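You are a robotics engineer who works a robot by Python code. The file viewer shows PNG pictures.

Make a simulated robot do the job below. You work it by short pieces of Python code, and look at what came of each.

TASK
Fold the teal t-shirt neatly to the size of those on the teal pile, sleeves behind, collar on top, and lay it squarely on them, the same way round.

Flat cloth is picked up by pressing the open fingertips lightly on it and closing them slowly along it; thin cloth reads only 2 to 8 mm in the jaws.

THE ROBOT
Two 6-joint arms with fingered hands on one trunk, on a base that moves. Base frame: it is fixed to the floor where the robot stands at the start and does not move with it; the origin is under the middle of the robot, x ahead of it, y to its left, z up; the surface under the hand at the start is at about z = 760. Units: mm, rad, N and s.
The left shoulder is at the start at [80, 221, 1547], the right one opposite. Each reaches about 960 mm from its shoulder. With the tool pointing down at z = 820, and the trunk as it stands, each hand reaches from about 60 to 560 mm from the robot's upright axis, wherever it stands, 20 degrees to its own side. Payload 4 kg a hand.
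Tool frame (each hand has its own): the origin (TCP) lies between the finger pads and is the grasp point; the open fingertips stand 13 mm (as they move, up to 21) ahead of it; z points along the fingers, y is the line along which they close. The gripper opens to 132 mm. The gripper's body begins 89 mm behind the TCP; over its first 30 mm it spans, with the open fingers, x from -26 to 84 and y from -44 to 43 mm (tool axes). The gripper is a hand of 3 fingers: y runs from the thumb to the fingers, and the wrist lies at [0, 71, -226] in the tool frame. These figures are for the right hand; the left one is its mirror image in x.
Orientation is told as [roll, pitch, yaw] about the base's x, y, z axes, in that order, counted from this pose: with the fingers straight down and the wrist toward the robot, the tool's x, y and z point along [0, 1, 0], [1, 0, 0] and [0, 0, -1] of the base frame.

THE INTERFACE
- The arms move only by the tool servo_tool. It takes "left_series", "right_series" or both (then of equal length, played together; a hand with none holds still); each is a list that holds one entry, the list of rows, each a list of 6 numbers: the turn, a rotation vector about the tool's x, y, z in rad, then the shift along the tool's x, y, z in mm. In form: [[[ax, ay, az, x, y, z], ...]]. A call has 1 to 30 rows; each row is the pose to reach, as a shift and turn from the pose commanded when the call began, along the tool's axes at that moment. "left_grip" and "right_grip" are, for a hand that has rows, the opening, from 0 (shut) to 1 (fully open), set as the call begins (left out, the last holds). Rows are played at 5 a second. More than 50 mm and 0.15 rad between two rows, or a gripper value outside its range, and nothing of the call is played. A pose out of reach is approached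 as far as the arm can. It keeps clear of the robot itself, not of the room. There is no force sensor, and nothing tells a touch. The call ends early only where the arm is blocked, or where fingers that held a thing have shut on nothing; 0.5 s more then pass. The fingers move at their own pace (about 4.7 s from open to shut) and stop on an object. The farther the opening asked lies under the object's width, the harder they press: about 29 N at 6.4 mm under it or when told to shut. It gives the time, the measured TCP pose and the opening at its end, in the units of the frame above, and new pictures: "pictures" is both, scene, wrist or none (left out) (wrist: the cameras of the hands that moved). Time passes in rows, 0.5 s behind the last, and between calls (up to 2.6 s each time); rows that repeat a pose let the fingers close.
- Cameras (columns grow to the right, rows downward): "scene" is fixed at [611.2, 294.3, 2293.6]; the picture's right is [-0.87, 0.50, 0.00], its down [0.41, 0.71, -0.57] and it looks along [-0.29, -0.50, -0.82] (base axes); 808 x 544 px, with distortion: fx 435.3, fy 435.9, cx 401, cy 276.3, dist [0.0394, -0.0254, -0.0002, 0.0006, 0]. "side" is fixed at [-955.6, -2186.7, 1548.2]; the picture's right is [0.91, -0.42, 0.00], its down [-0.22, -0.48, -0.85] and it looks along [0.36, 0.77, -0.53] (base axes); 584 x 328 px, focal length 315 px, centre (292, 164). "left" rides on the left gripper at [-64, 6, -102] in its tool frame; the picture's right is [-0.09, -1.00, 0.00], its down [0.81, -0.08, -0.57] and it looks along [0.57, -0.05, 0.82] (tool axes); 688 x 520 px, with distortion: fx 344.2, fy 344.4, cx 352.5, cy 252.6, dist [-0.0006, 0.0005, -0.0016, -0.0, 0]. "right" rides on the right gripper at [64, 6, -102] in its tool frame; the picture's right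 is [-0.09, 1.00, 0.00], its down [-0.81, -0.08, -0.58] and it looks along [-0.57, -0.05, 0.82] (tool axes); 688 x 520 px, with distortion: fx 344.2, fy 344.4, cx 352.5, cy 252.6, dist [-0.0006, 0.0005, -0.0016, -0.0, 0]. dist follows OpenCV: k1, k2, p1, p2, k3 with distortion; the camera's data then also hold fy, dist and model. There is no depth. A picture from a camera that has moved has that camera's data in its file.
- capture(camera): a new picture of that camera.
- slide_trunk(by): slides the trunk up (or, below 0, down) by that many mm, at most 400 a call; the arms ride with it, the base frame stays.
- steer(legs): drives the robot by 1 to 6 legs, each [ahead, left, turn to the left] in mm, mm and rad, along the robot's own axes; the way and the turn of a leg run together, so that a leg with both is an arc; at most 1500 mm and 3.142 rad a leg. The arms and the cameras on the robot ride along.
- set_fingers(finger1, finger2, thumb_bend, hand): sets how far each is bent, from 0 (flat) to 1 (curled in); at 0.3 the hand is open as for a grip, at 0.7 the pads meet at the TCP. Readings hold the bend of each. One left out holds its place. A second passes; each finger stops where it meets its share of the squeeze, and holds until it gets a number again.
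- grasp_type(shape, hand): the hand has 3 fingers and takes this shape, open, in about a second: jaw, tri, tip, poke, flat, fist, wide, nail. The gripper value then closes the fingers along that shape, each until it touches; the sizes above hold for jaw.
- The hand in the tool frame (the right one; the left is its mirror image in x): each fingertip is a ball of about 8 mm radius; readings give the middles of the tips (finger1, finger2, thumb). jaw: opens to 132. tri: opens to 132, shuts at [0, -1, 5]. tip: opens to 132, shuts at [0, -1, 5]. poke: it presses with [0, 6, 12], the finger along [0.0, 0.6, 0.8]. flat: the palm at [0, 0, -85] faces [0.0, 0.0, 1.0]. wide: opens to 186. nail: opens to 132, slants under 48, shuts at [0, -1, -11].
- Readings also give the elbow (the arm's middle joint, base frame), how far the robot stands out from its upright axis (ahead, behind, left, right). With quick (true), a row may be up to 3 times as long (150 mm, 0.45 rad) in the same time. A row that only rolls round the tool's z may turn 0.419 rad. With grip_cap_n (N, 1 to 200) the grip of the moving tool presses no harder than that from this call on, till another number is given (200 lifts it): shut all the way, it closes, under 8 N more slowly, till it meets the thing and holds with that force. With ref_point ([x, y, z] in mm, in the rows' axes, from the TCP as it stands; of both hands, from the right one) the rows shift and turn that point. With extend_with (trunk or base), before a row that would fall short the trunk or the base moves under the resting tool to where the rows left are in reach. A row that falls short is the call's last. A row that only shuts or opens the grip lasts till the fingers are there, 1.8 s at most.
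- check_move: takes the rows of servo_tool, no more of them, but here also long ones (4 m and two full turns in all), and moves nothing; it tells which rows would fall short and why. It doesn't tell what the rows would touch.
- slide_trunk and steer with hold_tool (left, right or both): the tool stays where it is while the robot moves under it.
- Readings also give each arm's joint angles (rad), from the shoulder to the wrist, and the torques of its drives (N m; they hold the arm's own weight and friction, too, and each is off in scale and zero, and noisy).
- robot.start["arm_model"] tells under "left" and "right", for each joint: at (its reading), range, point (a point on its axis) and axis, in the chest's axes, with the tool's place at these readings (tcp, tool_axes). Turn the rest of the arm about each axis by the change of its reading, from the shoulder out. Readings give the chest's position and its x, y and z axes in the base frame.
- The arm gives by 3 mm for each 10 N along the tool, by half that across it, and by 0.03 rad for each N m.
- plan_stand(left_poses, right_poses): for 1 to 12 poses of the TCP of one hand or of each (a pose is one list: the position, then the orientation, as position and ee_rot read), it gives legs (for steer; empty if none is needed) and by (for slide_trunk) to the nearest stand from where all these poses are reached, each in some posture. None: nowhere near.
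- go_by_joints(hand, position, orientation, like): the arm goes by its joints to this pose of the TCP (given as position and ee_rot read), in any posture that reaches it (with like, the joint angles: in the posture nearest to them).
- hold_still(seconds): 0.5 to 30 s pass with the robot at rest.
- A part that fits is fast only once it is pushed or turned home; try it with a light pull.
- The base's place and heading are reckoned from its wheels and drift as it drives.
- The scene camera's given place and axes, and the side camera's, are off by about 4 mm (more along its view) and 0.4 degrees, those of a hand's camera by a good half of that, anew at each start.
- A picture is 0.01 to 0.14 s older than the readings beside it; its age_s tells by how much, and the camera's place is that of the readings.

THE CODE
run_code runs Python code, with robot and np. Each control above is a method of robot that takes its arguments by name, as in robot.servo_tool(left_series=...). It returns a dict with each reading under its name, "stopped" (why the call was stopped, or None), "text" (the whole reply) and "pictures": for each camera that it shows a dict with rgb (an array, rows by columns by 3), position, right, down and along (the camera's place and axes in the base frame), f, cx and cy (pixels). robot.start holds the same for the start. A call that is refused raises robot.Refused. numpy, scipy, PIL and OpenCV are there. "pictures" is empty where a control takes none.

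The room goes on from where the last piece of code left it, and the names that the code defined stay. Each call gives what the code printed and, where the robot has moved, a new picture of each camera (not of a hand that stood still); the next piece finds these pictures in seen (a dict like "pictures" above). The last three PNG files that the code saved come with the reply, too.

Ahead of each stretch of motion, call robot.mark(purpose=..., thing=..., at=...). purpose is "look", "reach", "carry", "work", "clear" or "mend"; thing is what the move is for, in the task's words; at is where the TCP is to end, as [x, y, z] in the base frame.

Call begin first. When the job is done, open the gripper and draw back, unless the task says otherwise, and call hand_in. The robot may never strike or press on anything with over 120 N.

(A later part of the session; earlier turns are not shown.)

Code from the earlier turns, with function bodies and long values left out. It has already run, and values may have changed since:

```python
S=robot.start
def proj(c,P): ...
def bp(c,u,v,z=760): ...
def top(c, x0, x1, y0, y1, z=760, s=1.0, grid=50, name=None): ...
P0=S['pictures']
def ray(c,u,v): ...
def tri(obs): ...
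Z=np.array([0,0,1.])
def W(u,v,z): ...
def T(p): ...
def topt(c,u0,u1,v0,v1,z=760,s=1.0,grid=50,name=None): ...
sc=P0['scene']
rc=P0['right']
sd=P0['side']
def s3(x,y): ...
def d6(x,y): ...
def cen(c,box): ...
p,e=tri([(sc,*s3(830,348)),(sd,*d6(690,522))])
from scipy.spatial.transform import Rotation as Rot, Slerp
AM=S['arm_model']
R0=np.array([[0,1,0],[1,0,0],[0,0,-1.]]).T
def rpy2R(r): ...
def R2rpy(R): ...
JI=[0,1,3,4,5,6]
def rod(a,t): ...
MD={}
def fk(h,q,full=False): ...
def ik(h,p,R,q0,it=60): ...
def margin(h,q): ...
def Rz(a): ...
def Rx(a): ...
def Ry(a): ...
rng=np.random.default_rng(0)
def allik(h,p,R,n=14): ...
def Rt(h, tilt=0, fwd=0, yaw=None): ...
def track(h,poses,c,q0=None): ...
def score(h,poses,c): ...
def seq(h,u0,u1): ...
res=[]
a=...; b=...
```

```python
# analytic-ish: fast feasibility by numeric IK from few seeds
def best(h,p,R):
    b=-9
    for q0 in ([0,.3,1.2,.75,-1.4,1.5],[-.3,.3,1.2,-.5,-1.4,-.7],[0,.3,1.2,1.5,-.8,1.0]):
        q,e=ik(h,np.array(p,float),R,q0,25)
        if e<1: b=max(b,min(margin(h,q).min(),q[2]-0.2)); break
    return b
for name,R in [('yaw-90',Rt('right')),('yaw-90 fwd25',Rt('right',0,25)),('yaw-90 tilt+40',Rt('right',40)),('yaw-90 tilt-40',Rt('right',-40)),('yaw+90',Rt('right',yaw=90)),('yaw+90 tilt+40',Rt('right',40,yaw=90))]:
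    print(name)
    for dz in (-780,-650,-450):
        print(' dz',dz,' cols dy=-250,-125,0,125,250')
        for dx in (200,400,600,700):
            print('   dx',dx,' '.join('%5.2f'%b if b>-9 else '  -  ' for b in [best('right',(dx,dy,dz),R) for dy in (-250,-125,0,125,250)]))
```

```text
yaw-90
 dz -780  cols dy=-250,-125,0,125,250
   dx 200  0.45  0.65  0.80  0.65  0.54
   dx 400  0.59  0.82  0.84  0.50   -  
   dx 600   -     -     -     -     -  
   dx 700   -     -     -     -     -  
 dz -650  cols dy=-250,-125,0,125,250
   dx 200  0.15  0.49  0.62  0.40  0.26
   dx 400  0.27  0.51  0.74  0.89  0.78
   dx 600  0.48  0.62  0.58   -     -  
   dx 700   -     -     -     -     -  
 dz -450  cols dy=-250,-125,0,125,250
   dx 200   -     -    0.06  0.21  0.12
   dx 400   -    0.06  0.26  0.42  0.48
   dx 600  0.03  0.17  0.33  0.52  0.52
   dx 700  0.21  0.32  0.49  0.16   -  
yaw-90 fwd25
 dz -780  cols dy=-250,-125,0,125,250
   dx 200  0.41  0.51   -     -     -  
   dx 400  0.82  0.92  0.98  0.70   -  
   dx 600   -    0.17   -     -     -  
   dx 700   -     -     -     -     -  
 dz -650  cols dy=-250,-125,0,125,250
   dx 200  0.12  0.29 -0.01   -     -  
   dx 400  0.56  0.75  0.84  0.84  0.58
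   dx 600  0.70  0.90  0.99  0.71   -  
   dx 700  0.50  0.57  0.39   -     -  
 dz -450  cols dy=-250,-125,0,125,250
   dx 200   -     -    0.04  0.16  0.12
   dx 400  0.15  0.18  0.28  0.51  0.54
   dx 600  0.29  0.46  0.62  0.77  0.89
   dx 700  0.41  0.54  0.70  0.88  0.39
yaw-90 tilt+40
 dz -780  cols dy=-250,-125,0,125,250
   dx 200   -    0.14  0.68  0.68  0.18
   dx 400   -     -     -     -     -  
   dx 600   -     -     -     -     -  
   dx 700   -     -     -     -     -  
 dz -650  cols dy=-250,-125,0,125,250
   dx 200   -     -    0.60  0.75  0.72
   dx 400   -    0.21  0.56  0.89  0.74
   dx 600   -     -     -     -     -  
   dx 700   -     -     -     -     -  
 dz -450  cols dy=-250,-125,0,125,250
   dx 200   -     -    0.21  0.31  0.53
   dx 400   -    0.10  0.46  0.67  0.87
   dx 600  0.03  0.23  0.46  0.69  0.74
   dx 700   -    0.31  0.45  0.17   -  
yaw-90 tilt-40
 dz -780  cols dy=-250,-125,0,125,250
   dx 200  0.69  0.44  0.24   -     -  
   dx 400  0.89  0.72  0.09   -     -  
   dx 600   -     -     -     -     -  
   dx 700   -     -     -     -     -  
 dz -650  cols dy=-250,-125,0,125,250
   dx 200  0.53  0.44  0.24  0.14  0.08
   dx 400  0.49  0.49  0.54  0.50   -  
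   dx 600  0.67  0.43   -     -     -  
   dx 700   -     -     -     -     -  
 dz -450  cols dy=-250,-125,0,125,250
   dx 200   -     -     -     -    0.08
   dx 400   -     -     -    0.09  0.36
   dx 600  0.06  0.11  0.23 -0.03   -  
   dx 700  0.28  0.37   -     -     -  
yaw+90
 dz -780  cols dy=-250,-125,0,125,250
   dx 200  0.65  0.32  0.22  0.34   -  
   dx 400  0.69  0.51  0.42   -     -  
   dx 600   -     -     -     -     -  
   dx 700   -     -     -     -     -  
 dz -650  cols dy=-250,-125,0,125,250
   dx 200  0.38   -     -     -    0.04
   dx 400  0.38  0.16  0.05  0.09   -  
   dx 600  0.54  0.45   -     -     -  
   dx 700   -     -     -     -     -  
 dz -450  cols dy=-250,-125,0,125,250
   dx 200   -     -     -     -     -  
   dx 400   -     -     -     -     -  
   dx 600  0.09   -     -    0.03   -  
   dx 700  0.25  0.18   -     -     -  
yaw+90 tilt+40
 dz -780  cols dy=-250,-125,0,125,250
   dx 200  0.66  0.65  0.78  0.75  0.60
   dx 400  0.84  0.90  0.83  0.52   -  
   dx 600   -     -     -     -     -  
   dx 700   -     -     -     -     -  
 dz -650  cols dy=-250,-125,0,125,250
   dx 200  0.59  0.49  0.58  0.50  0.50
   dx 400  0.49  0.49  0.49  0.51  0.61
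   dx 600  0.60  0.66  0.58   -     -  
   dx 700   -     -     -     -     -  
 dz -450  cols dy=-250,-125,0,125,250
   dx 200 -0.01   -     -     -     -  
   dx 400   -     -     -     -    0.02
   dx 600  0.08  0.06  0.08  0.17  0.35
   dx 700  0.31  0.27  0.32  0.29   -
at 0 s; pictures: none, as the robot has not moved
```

```python
# closed form IK (spherical wrist)
AN={}
for h in MD:
    p,R,pts,axs=fk(h,np.zeros(6),True)
    print(h,'zero pose');print(pts);print(axs);print(p);print(R)
    AN[h]=dict(pts=pts,axs=axs,R=R,wt=R.T@(pts[4]-p))
    print(AN[h]['wt'])
```

```text
left zero pose
[[  74.8   219.9   104.1 ]
 [  75.21  219.94    0.5 ]
 [ 114.24  220.15 -374.38]
 [  76.63  220.17 -483.96]
 [  77.33  220.31 -716.46]
 [  77.58  220.34 -786.49]]
[[-0. -0.  1.]
 [ 0. -1. -0.]
 [ 0. -1. -0.]
 [-0. -0.  1.]
 [ 0. -1. -0.]
 [-0. -0.  1.]]
[ 168.85  220.44 -934.48]
[[-0.    0.76  0.64]
 [ 1.   -0.    0.  ]
 [ 0.    0.64 -0.76]]
[  -0.     70.69 -225.64]
right zero pose
[[  74.8  -221.8   103.9 ]
 [  75.19 -221.68    0.3 ]
 [ 114.24 -221.44 -374.57]
 [  76.65 -221.41 -484.12]
 [  77.44 -221.25 -716.71]
 [  77.68 -221.26 -786.73]]
[[ 0.  0. -1.]
 [ 0. -1. -0.]
 [ 0. -1. -0.]
 [ 0.  0. -1.]
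 [ 0. -1. -0.]
 [ 0.  0. -1.]]
[ 168.99 -221.18 -934.69]
[[-0.    0.76  0.65]
 [ 1.   -0.    0.  ]
 [ 0.    0.65 -0.76]]
[   0.06   70.7  -225.6 ]
at 0 s; pictures: none, as the robot has not moved
```

```python
a1=np.array([39.,-374.9]);a2=np.array([-36.9,-342.1]);L1=np.linalg.norm(a1);L2=np.linalg.norm(a2)
ph1=np.arctan2(a1[0],-a1[1]);ph2=np.arctan2(a2[0],-a2[1])
def aik(h,p,R):
    sg=1 if h=='left' else -1
    w=p+R@AN[h]['wt']-AN[h]['pts'][1]
    az=np.arctan2(w[1],w[0]);r=np.hypot(w[0],w[1]);d=np.hypot(r,w[2])
    cb=(d*d-L1*L1-L2*L2)/(2*L1*L2)
    if cb>1: return None,d
    b=np.arccos(max(cb,-1));al=np.arctan2(r,-w[2])-np.arctan2(L2*np.sin(b),L1+L2*np.cos(b))
    q2=al-ph1;q4=b+ph1-ph2
    Rf=rod(Z,az)@rod(np.array([0,-1.,0]),q2+q4)
    M=Rf.T@R@AN[h]['R'].T   # = Rz(a) Ry(-q6) Rz(c)
    q6=-np.arccos(np.clip(M[2,2],-1,1))
    a=np.arctan2(M[1,2],M[0,2]);c=np.arctan2(M[2,1],-M[2,0])
    return np.array([sg*az,q2,q4,sg*a,q6,sg*c]),d
for h in MD:
    q=MD[h]['at'];print(q,aik(h,*fk(h,q)))
def marg(h,p,R,st):
    cu,cv,cz,hd=st;B=Rz(hd)
    q,d=aik(h,B.T@(np.array(p,float)-[cu,cv,cz]),B.T@R)
    if q is None:return -(d-720)/100-0.01
    return min(margin(h,q).min(),(720-d)/60,abs(q[4])-0.15)
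def seqA(h,u0,u1,tl,sgn,yaw,fw):
    vc=-193
    if sgn>0: vs=[-102,-40,30,-150,-350]
    else: vs=[-284,-350,-420,-240,-40]
    return [((u0,vs[0],778),Rt(h,0,0,yaw)),((u0,vs[1],950),Rt(h,0,fw/2,yaw)),((u1,vs[2],1130),Rt(h,0,fw,yaw)),((u1,vs[3],980),Rt(h,sgn*tl/2,fw/2,yaw)),((u1,vs[4],790),Rt(h,sgn*tl,0,yaw))]
import itertools
res=[]
for sgn in (1,-1):
 for near,far in (('left','right'),('right','left')):
  sq={(h,y,fw):seqA(h,*((375,345) if h==near else (765,735)),30,sgn,y,fw) for h in MD for y in (-90,90) for fw in (0,20)}
  loc=[]
  for st in itertools.product((100,160,220),(-100,-160,-220,-280,-340),(1450,1500,1550),(-30,0,30)):
    o={}
    for h in MD:
        o[h]=max((min(marg(h,p,R,st) for p,R in sq[h,y,fw]),y,fw) for y in (-90,90) for fw in (0,20))
    loc.append((round(min(o[h][0] for h in MD),2),sgn,near,st,{h:(round(o[h][0],2),)+o[h][1:] for h in o}))
  loc.sort(key=lambda r:-r[0])
  for r in loc[:6]:print(r)
```

```text
[ 0.71  0.55  0.95 -0.48 -2.01 -0.81] (array([ 0.71,  0.55,  0.95, -0.48, -2.01, -0.81]), np.float64(673.0764746532244))
[ 0.25  0.75  0.59 -0.18 -2.02 -0.27] (array([ 0.25,  0.75,  0.6 , -0.18, -2.02, -0.27]), np.float64(707.7920062646598))
(np.float64(-0.11), 1, 'left', (100, -160, 1450, 30), {'left': (np.float64(-0.11), 90, 20), 'right': (np.float64(0.16), -90, 20)})
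(np.float64(-0.11), 1, 'left', (220, -160, 1550, 30), {'left': (np.float64(-0.11), 90, 0), 'right': (np.float64(-0.01), -90, 20)})
(np.float64(-0.13), 1, 'left', (100, -220, 1500, 30), {'left': (np.float64(-0.11), 90, 20), 'right': (np.float64(-0.13), -90, 20)})
(np.float64(-0.15), 1, 'left', (220, -220, 1550, 30), {'left': (np.float64(-0.15), 90, 20), 'right': (np.float64(0.24), -90, 20)})
(np.float64(-0.16), 1, 'left', (220, -100, 1500, 30), {'left': (np.float64(-0.16), 90, 0), 'right': (np.float64(0.11), -90, 20)})
(np.float64(-0.17), 1, 'left', (100, -340, 1450, 30), {'left': (np.float64(-0.15), -90, 20), 'right': (np.float64(-0.17), -90, 20)})
(np.float64(-0.05), 1, 'right', (160, -340, 1450, -30), {'left': (np.float64(-0.05), -90, 20), 'right': (np.float64(0.18), -90, 0)})
(np.float64(-0.06), 1, 'right', (220, -280, 1450, -30), {'left': (np.float64(-0.06), -90, 20), 'right': (np.float64(0.11), -90, 0)})
(np.float64(-0.06), 1, 'right', (220, -340, 1450, -30), {'left': (np.float64(-0.06), -90, 20), 'right': (np.float64(0.09), -90, 0)})
(np.float64(-0.1), 1, 'right', (220, -160, 1500, -30), {'left': (np.float64(-0.1), 90, 20), 'right': (np.float64(0.05), -90, 0)})
(np.float64(-0.1), 1, 'right', (220, -340, 1500, -30), {'left': (np.float64(-0.1), -90, 20), 'right': (np.float64(0.09), -90, 0)})
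(np.float64(-0.11), 1, 'right', (220, -220, 1550, -30), {'left': (np.float64(-0.11), 90, 20), 'right': (np.float64(0.17), -90, 0)})
(np.float64(-0.04), -1, 'left', (220, -100, 1450, 30), {'left': (np.float64(0.11), 90, 0), 'right': (np.float64(-0.04), 90, 20)})
(np.float64(-0.12), -1, 'left', (220, -100, 1500, 0), {'left': (np.float64(-0.0), 90, 20), 'right': (np.float64(-0.12), -90, 20)})
(np.float64(-0.12), -1, 'left', (220, -220, 1500, 30), {'left': (np.float64(0.07), 90, 0), 'right': (np.float64(-0.12), -90, 20)})
(np.float64(-0.13), -1, 'left', (100, -100, 1500, 30), {'left': (np.float64(0.32), 90, 0), 'right': (np.float64(-0.13), -90, 20)})
(np.float64(-0.13), -1, 'left', (160, -100, 1550, 30), {'left': (np.float64(0.22), 90, 0), 'right': (np.float64(-0.13), -90, 20)})
(np.float64(-0.13), -1, 'left', (220, -160, 1550, 30), {'left': (np.float64(0.16), 90, 0), 'right': (np.float64(-0.13), -90, 20)})
(np.float64(-0.13), -1, 'right', (100, -160, 1500, -30), {'left': (np.float64(-0.12), 90, 20), 'right': (np.float64(-0.13), -90, 20)})
(np.float64(-0.13), -1, 'right', (100, -220, 1450, -30), {'left': (np.float64(0.19), 90, 20), 'right': (np.float64(-0.13), -90, 20)})
(np.float64(-0.14), -1, 'right', (220, -220, 1550, -30), {'left': (np.float64(0.02), 90, 20), 'right': (np.float64(-0.14), -90, 20)})
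(np.float64(-0.16), -1, 'right', (100, -280, 1450, -30), {'left': (np.float64(-0.09), 90, 20), 'right': (np.float64(-0.16), -90, 20)})
(np.float64(-0.16), -1, 'right', (160, -160, 1550, -30), {'left': (np.float64(-0.16), 90, 20), 'right': (np.float64(-0.08), -90, 20)})
(np.float64(-0.16), -1, 'right', (160, -220, 1500, -30), {'left': (np.float64(0.18), 90, 20), 'right': (np.float64(-0.16), -90, 20)})
at 0 s; pictures: none, as the robot has not moved
```

```python
from scipy.optimize import minimize
def wps(h,u0,u1,sgn):
    vs=[-102,-40,20,-150,-345] if sgn>0 else [-284,-350,-410,-240,-45]
    o=[((u0,vs[0],778),[(0,0)]),
       ((u0,vs[1],950),[(t,f) for t in (-15,0,15) for f in (0,15)]),
       ((u1,vs[2],1125),[(t,f) for t in (-25,0,25) for f in (0,15,30)]),
       ((u1,vs[3],975),[(sgn*t,f) for t in (0,15,30) for f in (0,15,25)]),
       ((u1,vs[4],790),[(sgn*25,f) for f in (0,15)])]
    return [(p,[(tf,Rt(h,*tf)) for tf in l]) for p,l in o]
def ev(st,WP,verbose=False):
    m=9
    for h in WP:
        for p,l in WP[h]:
            b=max((marg(h,p,R,st),tf) for tf,R in l)
            if verbose:print('  ',h,p,round(b[0],2),b[1])
            m=min(m,b[0])
    return m
for sgn in (1,-1):
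 for near,far in (('left','right'),('right','left')):
    WP={near:wps(near,375,350,sgn),far:wps(far,765,740,sgn)}
    for fixhd in (True,False):
        bb=None
        for cv0 in (-120,-260):
            f=lambda x:-ev((min(x[0],240),x[1],min(x[2],1580),0 if fixhd else x[3]/3),WP)
            x0=np.array([180,cv0,1500,75 if near=='left' else -75.])
            r=minimize(f,x0,method='Nelder-Mead',options=dict(maxfev=160,initial_simplex=np.vstack([x0,x0+50*np.eye(4)])))
            if bb is None or r.fun<bb.fun:bb=r
        x=bb.x;st=(min(x[0],240),x[1],min(x[2],1580),0 if fixhd else x[3]/3)
        print(sgn,'near',near,np.array(st),round(-bb.fun,2))
        if not fixhd: ev(st,WP,True)
```

```text
1 near left [ 214.3   -64.21 1513.49    0.  ] -0.07
1 near left [  93.96 -274.73 1528.67   57.75] 0.25
   left (375, -102, 778) 0.67 (0, 0)
   left (375, -40, 950) 0.44 (15, 15)
   left (350, 20, 1125) 0.25 (25, 30)
   left (350, -150, 975) 0.6 (0, 25)
   left (350, -345, 790) 0.25 (25, 0)
   right (765, -102, 778) 0.25 (0, 0)
   right (765, -40, 950) 0.87 (15, 15)
   right (740, 20, 1125) 0.67 (25, 15)
   right (740, -150, 975) 0.74 (15, 25)
   right (740, -345, 790) 0.27 (25, 15)
1 near right [ 182.55 -290.51 1494.89    0.  ] 0.21
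1 near right [ 191.44 -287.95 1553.51  -19.8 ] 0.31
   right (375, -102, 778) 0.4 (0, 0)
   right (375, -40, 950) 0.44 (15, 0)
   right (350, 20, 1125) 0.31 (25, 0)
   right (350, -150, 975) 0.59 (30, 0)
   right (350, -345, 790) 0.76 (25, 0)
   left (765, -102, 778) 0.31 (0, 0)
   left (765, -40, 950) 0.49 (15, 15)
   left (740, 20, 1125) 0.31 (25, 30)
   left (740, -150, 975) 0.7 (30, 25)
   left (740, -345, 790) 0.46 (25, 15)
-1 near left [ 182.44  -97.39 1495.18    0.  ] 0.21
-1 near left [ 183.02 -108.92 1552.78   21.56] 0.31
   left (375, -284, 778) 0.43 (0, 0)
   left (375, -350, 950) 0.45 (-15, 0)
   left (350, -410, 1125) 0.35 (-25, 0)
   left (350, -240, 975) 0.65 (-30, 0)
   left (350, -45, 790) 0.73 (-25, 15)
   right (765, -284, 778) 0.31 (0, 0)
   right (765, -350, 950) 0.49 (-15, 15)
   right (740, -410, 1125) 0.31 (-25, 30)
   right (740, -240, 975) 0.71 (-30, 25)
   right (740, -45, 790) 0.43 (-25, 15)
-1 near right [ 223.09 -331.81 1505.49    0.  ] -0.06
-1 near right [ 193.68  -38.93 1580.    -60.45] 0.24
   right (375, -284, 778) 0.62 (0, 0)
   right (375, -350, 950) 0.42 (-15, 15)
   right (350, -410, 1125) 0.24 (-25, 30)
   right (350, -240, 975) 0.59 (-30, 15)
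   right (350, -45, 790) 0.24 (-25, 0)
   left (765, -284, 778) 0.24 (0, 0)
   left (765, -350, 950) 0.9 (-15, 0)
   left (740, -410, 1125) 0.72 (-25, 0)
   left (740, -240, 975) 0.86 (-30, 25)
   left (740, -45, 790) 0.43 (-25, 15)
at 0 s; pictures: none, as the robot has not moved
```

```python
def segd(a,b,c,d):
    t=np.linspace(0,1,15)[:,None];A=a+(b-a)*t;B=c+(d-c)*t
    return np.linalg.norm(A[:,None]-B[None],axis=-1).min()
def chain(h,p,R,st):
    cu,cv,cz,hd=st;B=Rz(hd);c=np.array([cu,cv,cz])
    q,d=aik(h,B.T@(np.array(p,float)-c),B.T@R)
    if q is None:return None
    pp,RR,pts,axs=fk(h,q,True)
    P=[pts[1],pts[2],pts[4],pp+RR@[0,0,-140],pp]
    return [B@x+c for x in P]
def clear(pl,Rl,pr,Rr,st):
    a=chain('left',pl,Rl,st);b=chain('right',pr,Rr,st)
    if a is None or b is None:return -1
    return min(segd(a[i],a[i+1],b[j],b[j+1]) for i in range(4) for j in range(4))
for st in [(185,-290,1500,0),(185,-290,1520,-10),(190,-290,1546,-20),(190,-260,1546,-20)]:
    print(st)
    for (ur,ul,v,z,tr,tl) in [(375,765,-102,778,(0,0),(0,0)),(375,765,-60,950,(10,0),(10,15)),(360,750,-20,1125,(20,0),(20,25)),(350,740,-190,975,(25,0),(25,20)),(350,740,-380,790,(25,0),(25,15))]:
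        a=((ul,v,z),Rt('left',*tl));b=((ur,v,z),Rt('right',*tr))
        print('  ',v,z,'mL %.2f mR %.2f clear %.0f'%(marg('left',*a,st),marg('right',*b,st),clear(*a,*b,st)))
    print('  step2',['%.2f'%marg(h,p,Rt(h,*t),st) for h,p,t in [('left',(650,-50,778),(0,0)),('left',(650,-360,790),(20,10)),('right',(345,-130,778),(0,0)),('right',(345,-280,790),(20,0))]])
    print('  step3',['%.2f'%marg(h,(u,-290+s*65,z),Rt(h,0,f,0),st) for h,s in (('left',1),('right',-1)) for u,z,f in [(340,778,0),(540,960,15),(750,790,0),(560,780,0)]])
    print('  step4',['%.2f'%marg(h,(u,-542+s*65,z),Rt(h,0,f,0),st) for h,s in (('left',1),('right',-1)) for u,z,f in [(400,1030,25),(620,810,0)]])
for a in [(0,600),(100,780),(210,970)]:
    print('sill back',T(bp(sc,*s3(*a),835)))
for a in [(80,360),(470,970)]:
    print('sill front',T(bp(sc,*s3(*a),835)))
```

```text
(185, -290, 1500, 0)
   -102 778 mL 0.18 mR 0.38 clear 249
   -60 950 mL 0.43 mR 0.25 clear 56
   -20 1125 mL 0.14 mR 0.09 clear 15
   -190 975 mL 0.57 mR 0.38 clear 142
   -380 790 mL -0.07 mR 0.42 clear -1
  step2 ['0.50', '0.79', '0.29', '0.53']
  step3 ['0.22', '-0.26', '-0.38', '0.06', '0.22', '-0.26', '-0.38', '0.06']
  step4 ['-0.10', '-0.34', '-0.13', '-0.04']
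(185, -290, 1520, -10)
   -102 778 mL 0.35 mR 0.48 clear 240
   -60 950 mL 0.43 mR 0.38 clear 54
   -20 1125 mL 0.15 mR 0.19 clear 15
   -190 975 mL 0.60 mR 0.48 clear 145
   -380 790 mL 0.15 mR 0.54 clear 318
  step2 ['0.50', '0.76', '0.48', '0.64']
  step3 ['0.34', '-0.19', '-0.21', '0.10', '0.22', '-0.21', '-0.83', '0.17']
  step4 ['-0.04', '-0.17', '-0.14', '0.08']
(190, -290, 1546, -20)
   -102 778 mL 0.39 mR 0.42 clear 248
   -60 950 mL 0.45 mR 0.44 clear 53
   -20 1125 mL 0.19 mR 0.30 clear 8
   -190 975 mL 0.67 mR 0.61 clear 147
   -380 790 mL 0.33 mR 0.60 clear 319
  step2 ['0.51', '0.71', '0.41', '0.72']
  step3 ['0.49', '-0.09', '-0.09', '0.17', '0.25', '-0.13', '-1.26', '-0.02']
  step4 ['0.05', '-0.04', '-0.11', '-0.05']
(190, -260, 1546, -20)
   -102 778 mL 0.44 mR 0.46 clear 251
   -60 950 mL 0.49 mR 0.48 clear 71
   -20 1125 mL 0.22 mR 0.32 clear 14
   -190 975 mL 0.68 mR 0.57 clear 168
   -380 790 mL 0.11 mR 0.46 clear 329
  step2 ['0.55', '0.68', '0.45', '0.78']
  step3 ['0.52', '-0.07', '-0.15', '0.19', '0.23', '-0.15', '-1.21', '0.09']
  step4 ['0.06', '-0.19', '-0.11', '-0.09']
sill back [ 990.12 -619.09  835.  ]
sill back [ 990.64 -445.63  835.  ]
sill back [ 988.6  -279.57  835.  ]
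sill front [ 855.01 -760.83  835.  ]
sill front [ 852.46 -155.23  835.  ]
at 0 s; pictures: none, as the robot has not moved
```

```python
def basegap(st):
    cu,cv,cz,hd=st;B=Rz(hd)[:2,:2];g=1e9
    for u in (325,385):
        for v in (55,115,190,-790,-850,-910):
            x,y=B.T@np.array([u-cu,v-cv]);dx=max(abs(x+27)-(263-110),0);dy=max(abs(y)-(262-110),0)
            g=min(g,np.hypot(dx,dy)-110)
    for x in (-270,-85):
        for y in (-125,125): g=min(g,313-(B@[x,y])[0]-cu)
    return g
def wps(h,near,sgn,vh,du=-20):
    u0=375 if near else 765;u1=u0+du
    v0=-102 if sgn>0 else -284; ve=vh-sgn*365
    o=[((u0,v0,778),[(0,0)]),
       ((u1,vh,1112),[(t,f) for t in (-20,0,20) for f in (0,20)]),
       ((u1,ve,790),[(sgn*20,f) for f in (0,12)]),
       ((u1 if near else 660,ve+sgn*(245 if near else 335),778),[(0,0)])]
    return [(p,[(tf,Rt(h,*tf)) for tf in l]) for p,l in o]
def ev(st,WP,verbose=False):
    m=(basegap(st)-30)/50+0.2
    if verbose:print('   basegap',round(basegap(st)))
    for k in range(4):
        ch={}
        for h in WP:
            p,l=WP[h][k]
            b=max([(marg(h,p,R,st),tf,R) for tf,R in l],key=lambda r:r[0]);ch[h]=(p,b[2])
            if verbose:print('  ',h,p,round(b[0],2),b[1])
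            m=min(m,b[0])
        if k==1 and m>0:
            c=clear(*ch['left'],*ch['right'],st);m=min(m,max((c-150)/150,0))
            if verbose:print('   clear',round(c))
    return m
from scipy.optimize import differential_evolution
for sgn,vh in ((1,0),(-1,-400)):
 for near,far in (('left','right'),('right','left')):
    WP={near:wps(near,True,sgn,vh),far:wps(far,False,sgn,vh)}
    r=differential_evolution(lambda x:-ev(x,WP),[(0,300),(-520,0),(1400,1580),(-70,70)],maxiter=22,popsize=8,seed=1,polish=False)
    print(sgn,'near',near,r.x,round(-r.fun,2));ev(r.x,WP,True)
```

```text
1 near left [ 163.75 -272.2  1572.89   51.94] 0.2
   basegap 103
   left (375, -102, 778) 0.73 (0, 0)
   right (765, -102, 778) 0.21 (0, 0)
   left (355, 0, 1112) 0.2 (20, 20)
   right (745, 0, 1112) 0.65 (20, 0)
   clear 299
   left (355, -365, 790) 0.21 (20, 0)
   right (745, -365, 790) 0.36 (20, 12)
   left (355, -120, 778) 0.75 (0, 0)
   right (660, -30, 778) 0.56 (0, 0)
1 near right [ 139.27 -182.87 1561.62  -50.45] -0.0
   basegap 33
   right (375, -102, 778) 0.4 (0, 0)
   left (765, -102, 778) 0.41 (0, 0)
   right (355, 0, 1112) 0.37 (20, 0)
   left (745, 0, 1112) 0.15 (20, 20)
   clear 11
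   right (355, -365, 790) 0.49 (20, 12)
   left (745, -365, 790) 0.41 (20, 12)
   right (355, -120, 778) 0.47 (0, 0)
   left (660, -30, 778) 0.53 (0, 0)
-1 near left [  53.63 -172.06 1400.68   17.25] -0.0
   basegap 91
   left (375, -284, 778) 0.83 (0, 0)
   right (765, -284, 778) 0.37 (0, 0)
   left (355, -400, 1112) 0.41 (-20, 20)
   right (745, -400, 1112) 0.02 (20, 20)
   clear 47
   left (355, -35, 790) 0.41 (-20, 12)
   right (745, -35, 790) 0.06 (-20, 12)
   left (355, -280, 778) 0.8 (0, 0)
   right (660, -370, 778) 0.35 (0, 0)
-1 near right [ 118.41 -174.07 1543.96  -47.75] 0.17
   basegap 45
   right (375, -284, 778) 0.79 (0, 0)
   left (765, -284, 778) 0.24 (0, 0)
   right (355, -400, 1112) 0.18 (-20, 20)
   left (745, -400, 1112) 0.62 (-20, 20)
   clear 256
   right (355, -35, 790) 0.17 (-20, 12)
   left (745, -35, 790) 0.19 (-20, 12)
   right (355, -280, 778) 0.79 (0, 0)
   left (660, -370, 778) 0.72 (0, 0)
at 0 s; pictures: none, as the robot has not moved
```

```python
from scipy.interpolate import PchipInterpolator
RT=Rz(12.3)
last=S
def meas(h,r=None):
    r=r or last
    return T(r[h+'_position']),RT.T@rpy2R(r[h+'_ee_rot'])
CMD={h:meas(h) for h in MD}
def sync():
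    for h in MD: CMD[h]=meas(h)
def stand(r=None):
    r=r or last
    c=T(r['chest position']);ax=np.array(r['chest axes'])[0]
    return (c[0],c[1],c[2],np.degrees(np.arctan2(ax[1],ax[0]))-12.3)
def rows(h,poses):
    p0,Ra=CMD[h]
    return [[float(x) for x in np.r_[Rot.from_matrix(Ra.T@R).as_rotvec(),Ra.T@(np.array(p)-p0)]] for p,R in poses]
def path(h,wp,n,knots=None,ease=0.6):
    # smooth path from the commanded pose through waypoints, n rows
    P=[CMD[h]]+[(np.array(p,float),R) for p,R in wp]
    X=np.array([p for p,R in P])
    if knots is None:
        d=np.linalg.norm(np.diff(X,axis=0),axis=1)+1e-3;knots=np.r_[0,np.cumsum(d)]/d.sum()
    t=np.arange(1,n+1)/n;t=(1-ease)*t+ease*(0.5-0.5*np.cos(np.pi*t));t=np.clip(t,0,1)
    pos=PchipInterpolator(knots,X)(t);rr=Slerp(knots,Rot.from_matrix([R for p,R in P]))(t).as_matrix()
    return list(zip(pos,rr))
def audit(st=None,**pp):
    st=st or stand()
    for h,ps in pp.items():
        q=[CMD[h]]+ps
        print(h,'n',len(ps),'max step %.1f mm %.3f rad'%(max(np.linalg.norm(a[0]-b[0]) for a,b in zip(q,q[1:])),max(Rot.from_matrix(a[1].T@b[1]).magnitude() for a,b in zip(q,q[1:]))),'margins',np.array([marg(h,p,R,st) for p,R in ps]))
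    if len(pp)==2: print('clear',round(min(clear(*a,*b,st) for a,b in zip(pp['left'],pp['right']))))
def check(**pp):
    r=robot.check_move(**{h+'_series':[rows(h,ps)] for h,ps in pp.items()});print(r['text'])
def show(r=None):
    r=r or last
    for h in MD:
        p,R=meas(h,r);print(h,'at',p,'err',p-CMD[h][0],'rot err',Rot.from_matrix(R@CMD[h][1].T).as_rotvec().round(3).tolist(),'w',r[h+'_grip_width'],'tips',r[h+'_fingertips'])
    print('stopped',r.get('stopped'),'clock',r['clock'],'stand',np.array(stand(r)))
def go(left=None,right=None,lg=None,rg=None,**kw):
    global last
    a=dict(kw)
    if left: a['left_series']=[rows('left',left)]
    if right: a['right_series']=[rows('right',right)]
    if lg is not None:a['left_grip']=lg/132
    if rg is not None:a['right_grip']=rg/132
    last=robot.servo_tool(**a)
    if left:CMD['left']=(np.array(left[-1][0],float),left[-1][1])
    if right:CMD['right']=(np.array(right[-1][0],float),right[-1][1])
    show()
    if last.get('stopped'): print(last['text'])
    return last
def mark(purpose,thing,p): robot.mark(purpose=purpose,thing=thing,at=[float(x) for x in W(*p)])
WP={'left':wps('left',True,1,0),'right':wps('right',False,1,0)}
r=differential_evolution(lambda x:-ev((x[0],x[1],1546.5,x[2]),WP),[(80,260),(-400,-150),(25,70)],maxiter=18,popsize=8,seed=1,polish=False)
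print(r.x,-r.fun)
ST1=(round(r.x[0]),round(r.x[1]),1546.5,round(r.x[2]));ev(ST1,WP,True)
def carry(p,R,sa,sb):
    # pose riding with the robot from stand sa to stand sb
    D=Rz(sb[3]-sa[3]);return D@(np.array(p,float)-sa[:3])+sb[:3],D@R
s0=stand();print(s0)
tl=carry((385,-110,950),Rt('left'),ST1,s0);tr=carry((755,-110,950),Rt('right'),ST1,s0)
print(tl[0],tr[0])
pl=path('left',[tl],24);pr=path('right',[tr],24)
audit(left=pl,right=pr);check(left=pl,right=pr)
```

```text
[ 128.8  -237.55   48.08] 0.17774150544806377
   basegap 113
   left (375, -102, 778) 0.74 (0, 0)
   right (765, -102, 778) 0.25 (0, 0)
   left (355, 0, 1112) 0.18 (20, 20)
   right (745, 0, 1112) 0.61 (20, 20)
   clear 267
   left (355, -365, 790) 0.19 (20, 0)
   right (745, -365, 790) 0.32 (20, 12)
   left (355, -120, 778) 0.77 (0, 0)
   right (660, -30, 778) 0.69 (0, 0)
(np.float64(4.881546104936744), np.float64(-0.14320483712815024), np.float64(1546.5), np.float64(-12.3))
[ 242.9  -159.09  950.  ] [ 426.22 -480.49  950.  ]
left n 24 max step 40.1 mm 0.041 rad margins [-0.03 -0.07 -0.12 -0.17 -0.22 -0.27 -0.31 -0.35 -0.38 -0.4  -0.4  -0.38 -0.34 -0.28 -0.21 -0.13 -0.04  0.04  0.11  0.18  0.23  0.28  0.32  0.35]
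right n 24 max step 4.7 mm 0.134 rad margins [ 0.   -0.01 -0.02 -0.04 -0.05 -0.06 -0.07 -0.07 -0.06 -0.05 -0.02  0.01  0.06  0.11  0.16  0.22  0.28  0.34  0.39  0.44  0.49  0.53  0.56  0.59]
clear 214
left hand would fall short: row 1, 2, 3, 4, 5, 6, 7, 8, 9, 10, 11, 12, 13, 14, 15, 16, 17, 18, 19, 20, 21, 22, 23, 24 (row 1: joint 5 at its end (1 is at the shoulder); short by 13.0 mm and 0.017 rad; another posture of the arm reaches the last pose; with extend_with the robot looks for a place from which the rows are in reach)
right hand would fall short: row 2, 3, 4, 5, 6, 7, 8, 9, 10, 11, 12, 13, 14 (row 2: joint 5 at its end (1 is at the shoulder); short by 3.0 mm and 0.052 rad; another posture of the arm reaches the last pose; with extend_with the robot looks for a place from which the rows are in reach)
left fingertips at the last pose, as now bent (base frame): [[333.0, -64.0, 946.0], [317.0, -46.0, 946.0], [214.0, -155.0, 946.0]]
right fingertips at the last pose, as now bent (base frame): [[470.0, -437.0, 946.0], [454.0, -420.0, 946.0], [573.0, -329.0, 947.0]]
at 0 s; pictures: scene, side
```

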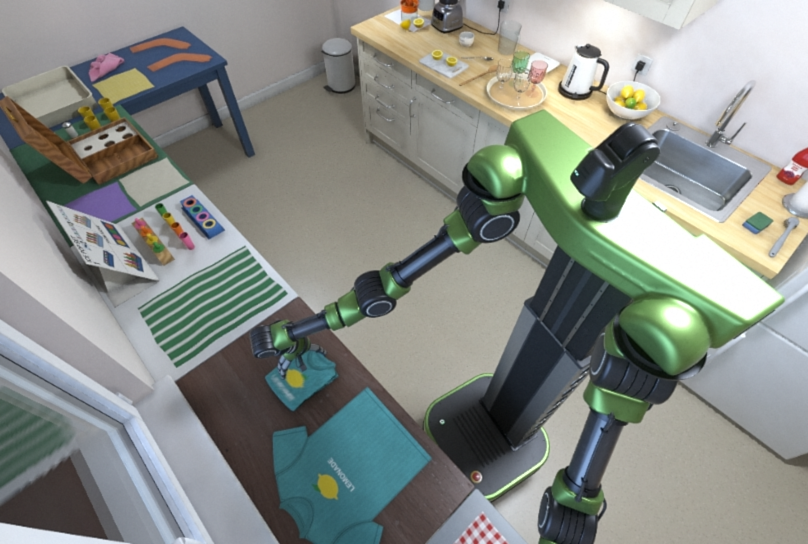

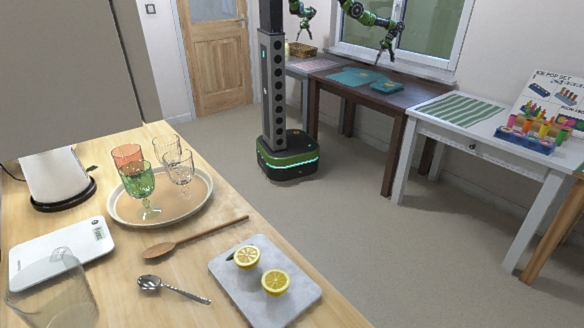

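```python
def jpath(h,target,n,st=None,ease=0.5):
    st=st or stand();B=Rz(st[3]);c=np.array(st[:3])
    qa,_=aik(h,B.T@(CMD[h][0]-c),B.T@CMD[h][1]);qb,_=aik(h,B.T@(np.array(target[0],float)-c),B.T@target[1])
    t=np.arange(1,n+1)/n;t=(1-ease)*t+ease*(0.5-0.5*np.cos(np.pi*t))
    def f(q): p,R=fk(h,q);return B@p+c,B@R
    ea=CMD[h][0]-f(qa)[0];eb=np.array(target[0])-f(qb)[0]
    o=[]
    for s in t:
        p,R=f(qa+(qb-qa)*s);o.append((p+ea*(1-s)+eb*s,R))
    o[-1]=(np.array(target[0],float),target[1]);return o
pl=jpath('left',tl,26);pr=jpath('right',tr,26)
print(np.array([p for p,R in pl])[::2]);print(np.array([p for p,R in pr])[::3])
audit(left=pl,right=pr);check(left=pl,right=pr)
```

```text
[[ 570.55  470.29  955.14]
 [ 597.23  429.99  948.5 ]
 [ 623.72  375.94  942.1 ]
 [ 644.06  308.81  936.8 ]
 [ 652.08  231.54  933.04]
 [ 642.96  149.26  930.71]
 [ 614.59   68.51  929.45]
 [ 568.27   -4.25  929.05]
 [ 508.37  -63.99  929.73]
 [ 441.33 -108.09  931.9 ]
 [ 374.2  -136.64  935.82]
 [ 313.28 -152.07  941.18]
 [ 263.11 -158.21  947.15]]
[[ 510.91 -496.19  955.75]
 [ 514.19 -510.18  945.58]
 [ 513.07 -526.63  936.32]
 [ 503.89 -540.67  930.07]
 [ 486.51 -546.5   927.14]
 [ 465.47 -540.63  927.31]
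 [ 446.91 -524.59  931.01]
 [ 434.34 -504.09  938.26]
 [ 427.55 -485.47  947.2 ]]
left n 26 max step 43.3 mm 0.055 rad margins [0.01 0.02 0.03 0.04 0.05 0.07 0.08 0.09 0.11 0.13 0.14 0.16 0.18 0.19 0.21 0.23 0.25 0.26 0.28 0.29 0.3  0.32 0.33 0.34 0.35 0.35]
right n 26 max step 8.5 mm 0.126 rad margins [0.03 0.04 0.06 0.08 0.1  0.12 0.14 0.16 0.19 0.22 0.24 0.27 0.3  0.33 0.36 0.39 0.41 0.44 0.46 0.49 0.51 0.53 0.55 0.56 0.58 0.59]
clear 214
every row is in reach
left fingertips at the last pose, as now bent (base frame): [[333.0, -64.0, 946.0], [317.0, -46.0, 946.0], [214.0, -155.0, 946.0]]
right fingertips at the last pose, as now bent (base frame): [[470.0, -437.0, 946.0], [454.0, -420.0, 946.0], [573.0, -329.0, 947.0]]
at 0 s; pictures: scene, side
```

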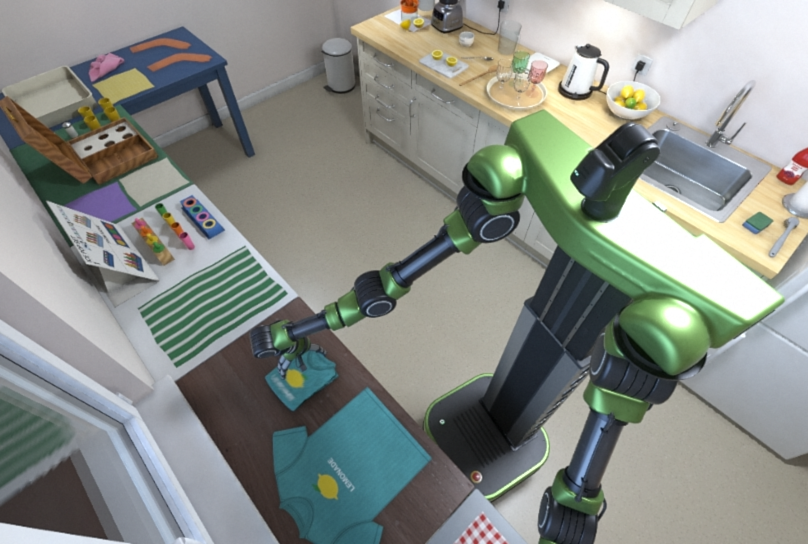

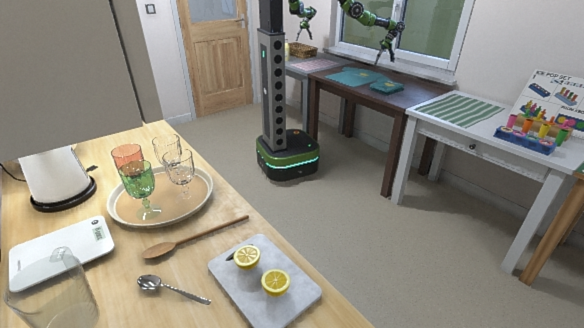

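```python
mark('reach','teal t-shirt',(385,-110,950))
r=go(pl,pr,lg=48,rg=48,pictures='both')
P1=r['pictures'];print(r['text'])
```

```text
left at [ 241.72 -159.25  950.5 ] err [-1.18 -0.16  0.5 ] rot err [0.002, -0.003, -0.004] w 47.9 tips [[-12.7, 31.8, 5.1], [12.2, 32.0, 5.3], [0.3, -32.4, 3.8]]
right at [ 423.82 -480.72  951.  ] err [-2.4  -0.23  1.  ] rot err [0.004, -0.002, -0.0] w 47.6 tips [[11.7, 32.1, 5.3], [-12.5, 32.0, 4.8], [0.7, -32.2, 4.7]]
stopped None clock 6.8 stand [   2.14   -1.9  1546.5   -12.3 ]
clock: 6.8
left_position: [270.1, -104.1, 950.5]
left_ee_rot: [0.0, -0.004, 0.729]
left_grip_width: 47.9
left_shape: jaw
left_bend: [0.56, 0.56, 0.55]
left_fingertips: [[-12.7, 31.8, 5.1], [12.2, 32.0, 5.3], [0.3, -32.4, 3.8]]
left_joint angles: [-0.857, -0.04, 0.0, 1.74, 0.698, -1.66, 1.665]
left_joint torques: [0.89, 9.81, 0.66, 6.42, 0.59, -0.05, 0.1]
left_elbow: [95.0, 203.0, 1170.0]
right_position: [516.5, -379.4, 951.0]
right_ee_rot: [-0.002, 0.004, -2.409]
right_grip_width: 47.6
right_shape: jaw
right_bend: [0.56, 0.56, 0.55]
right_fingertips: [[11.7, 32.1, 5.3], [-12.5, 32.0, 4.8], [0.7, -32.2, 4.7]]
right_joint angles: [0.494, 0.14, 0.0, 1.534, 0.661, -1.433, 1.902]
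right_joint torques: [-0.84, 13.5, 2.24, 6.25, 0.56, 0.37, 0.01]
right_elbow: [159.0, -263.0, 1181.0]
left joints allow a turn about the tool's z of: [0.524, -1.222]
right joints allow a turn about the tool's z of: [0.873, -1.047]
trunk travel left (down, up): [-799.0, 41.0]
robot x, y, heading: [1.7, 1.1, -0.003]
stands out: [580.0, 290.0, 320.0, 490.0]
chest position: [2.5, -1.4, 1546.5]
chest axes: [[1.0, 0.0, -0.0016], [0.0, 1.0, 0.0009], [0.0016, -0.0009, 1.0]]
at 7 s; pictures: scene, right, left, side
```

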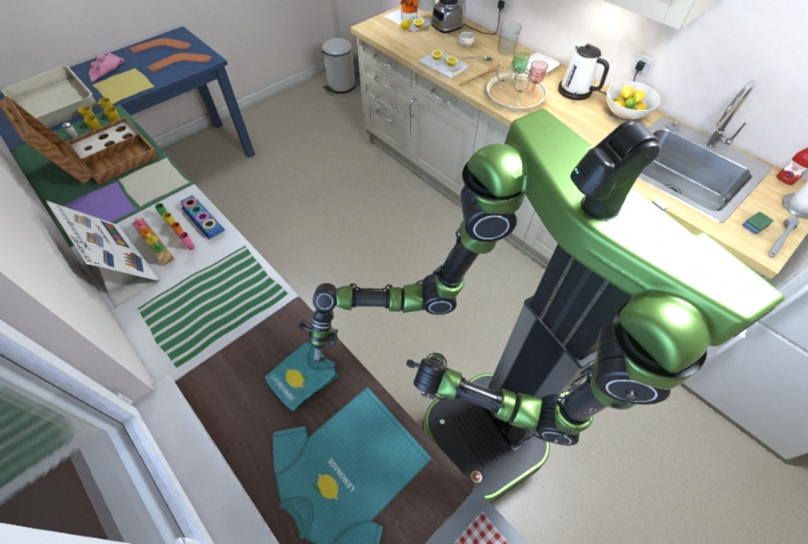

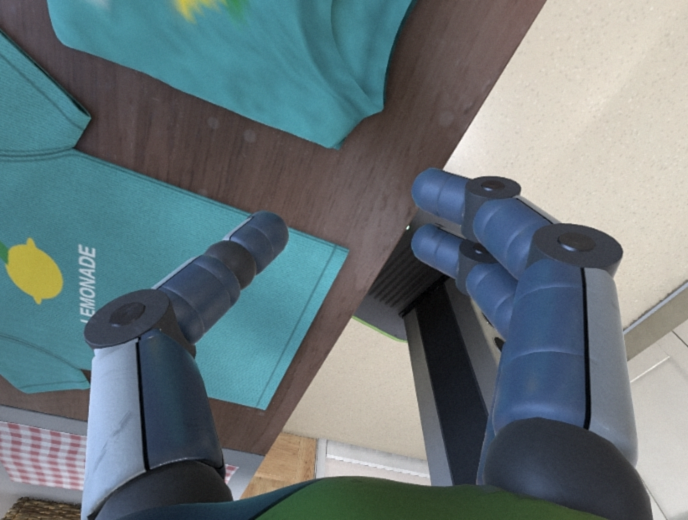

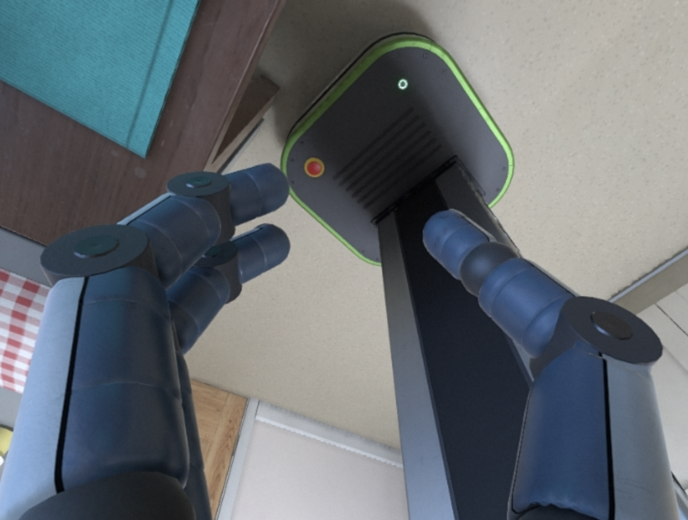

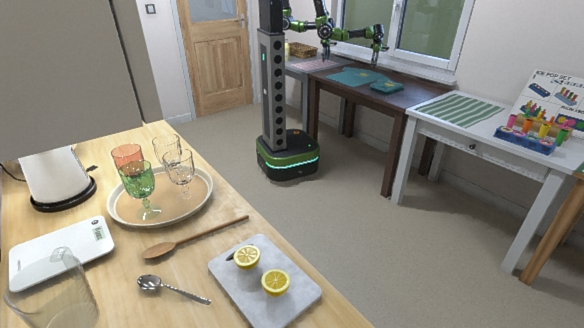

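```python
r1=P1['right'];l1=P1['left'];s1=P1['scene']
p,e=tri([(l1,144.5,157),(r1,265,409)]);print('hem L',T(p),e)
print(T(bp(l1,144.5,157)),T(bp(r1,265,409)),T(bp(r1,349,249)))
p,e=tri([(rc,231,160),(r1,337,149)]);print('pile collar tip',T(p),e)
for a,b in [((300,22),(213,123)),((339,1),(250,136))]:
    print(tri([(rc,*a),(r1,*b)]))
a=topt(r1,300,850,-720,100,z=760,s=1.5,name='t1.png')
topt(l1,280,500,-220,120,z=760,s=3,name='t2.png')
topt(s1,330,680,-720,-380,z=785,s=2.5,name='t3.png')
```

```text
hem L [367.16 -21.56 757.91] [0.8179708078189136, 0.8179708078189015]
[367.26 -22.31 760.  ] [367.24 -26.25 760.  ] [ 371.3  -352.41  760.  ]
pile collar tip [ 434.9  -477.48  860.26] [3.0117885110353497, 3.011788511035323]
(array([ 585.48, -316.73,  811.62]), [9.854985039434291, 9.854985039434297])
(array([ 586.85, -299.33,  731.47]), [12.74045849513509, 12.740458495135234])
at 7 s; pictures: t1.png, t2.png, t3.png
```

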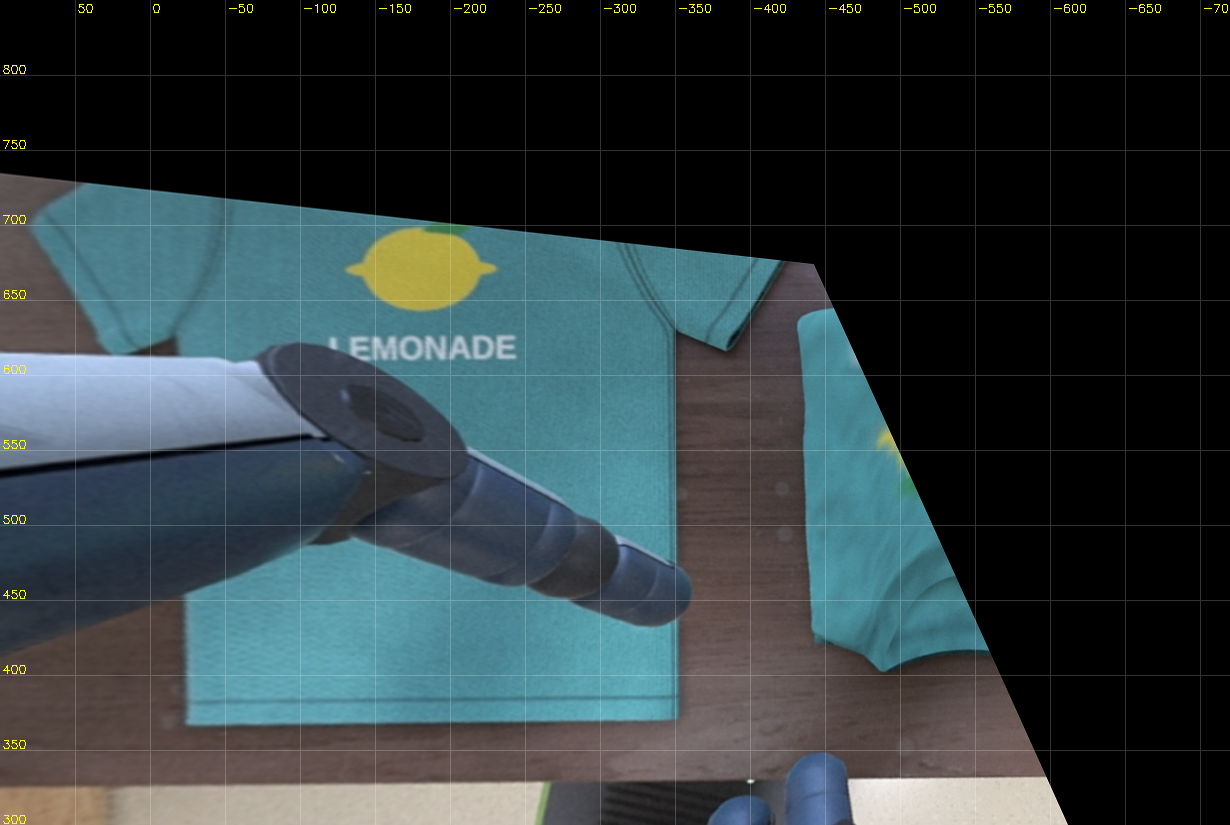

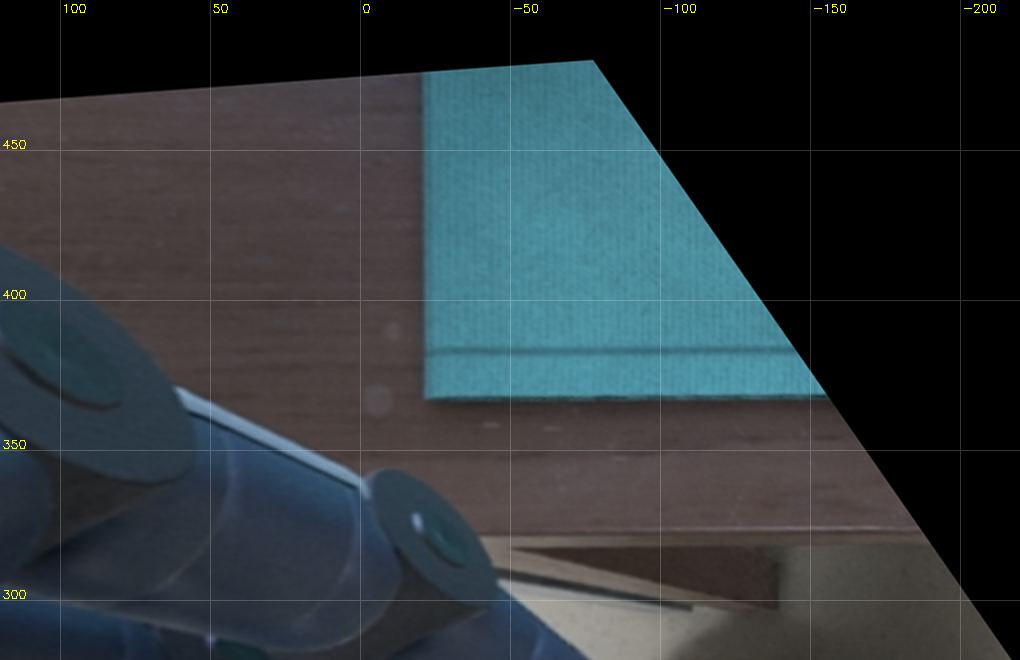

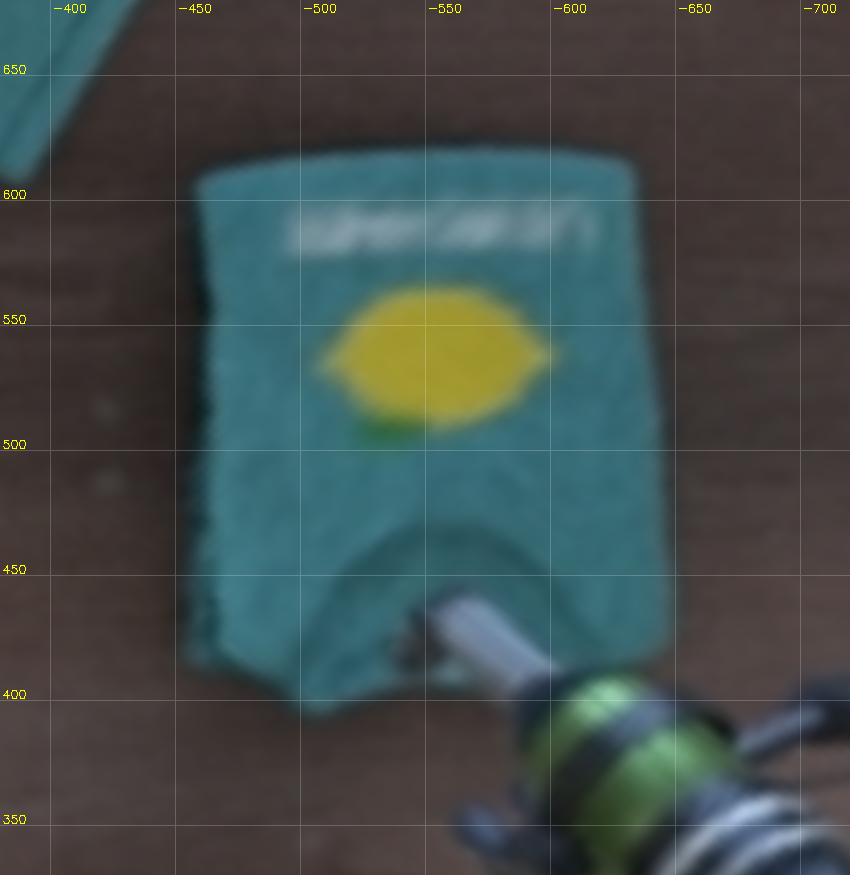

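```python
def drive(u,v,hd,**kw):
    global last
    x,y,th=last['robot x, y, heading'];tgt=W(u,v,0)[:2];dth=np.radians(hd+12.3)-th
    d=Rz(-np.degrees(th))[:2,:2]@(tgt-[x,y])
    if abs(dth)>1e-3:
        Vm=np.array([[np.sin(dth),-(1-np.cos(dth))],[1-np.cos(dth),np.sin(dth)]])/dth;d=np.linalg.solve(Vm,d)
    print('leg',d,dth)
    last=robot.steer(legs=[[float(d[0]),float(d[1]),float(dth)]],**kw);sync();show();print(last['robot x, y, heading']);return last
mark('reach','teal t-shirt',(397,-100,950))
r=drive(141,-228,48)
P2={k:robot.capture(camera=k)['pictures'][k] for k in ('left','right','scene')}
topt(P2['right'],300,900,-500,150,z=760,s=1.8,name='t1.png')
topt(P2['left'],280,520,-320,120,z=760,s=3,name='t2.png')
```

```text
leg [  65.7  -272.73] 1.0554335389525806
left at [ 396.07 -100.07  950.6 ] err [0. 0. 0.] rot err [0.0, 0.0, 0.0] w 47.9 tips [[-12.7, 31.8, 5.1], [12.2, 32.0, 5.3], [0.3, -32.4, 3.8]]
right at [ 765.2  -106.86  951.9 ] err [0. 0. 0.] rot err [0.0, 0.0, 0.0] w 47.6 tips [[11.7, 32.1, 5.3], [-12.5, 32.0, 4.8], [0.7, -32.2, 4.7]]
stopped None clock 10.0 stand [ 138.04 -224.97 1546.6    47.  ]
[179.8, -192.7, 1.033]
at 10 s; pictures: scene, right, left, side, t1.png, t2.png
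```

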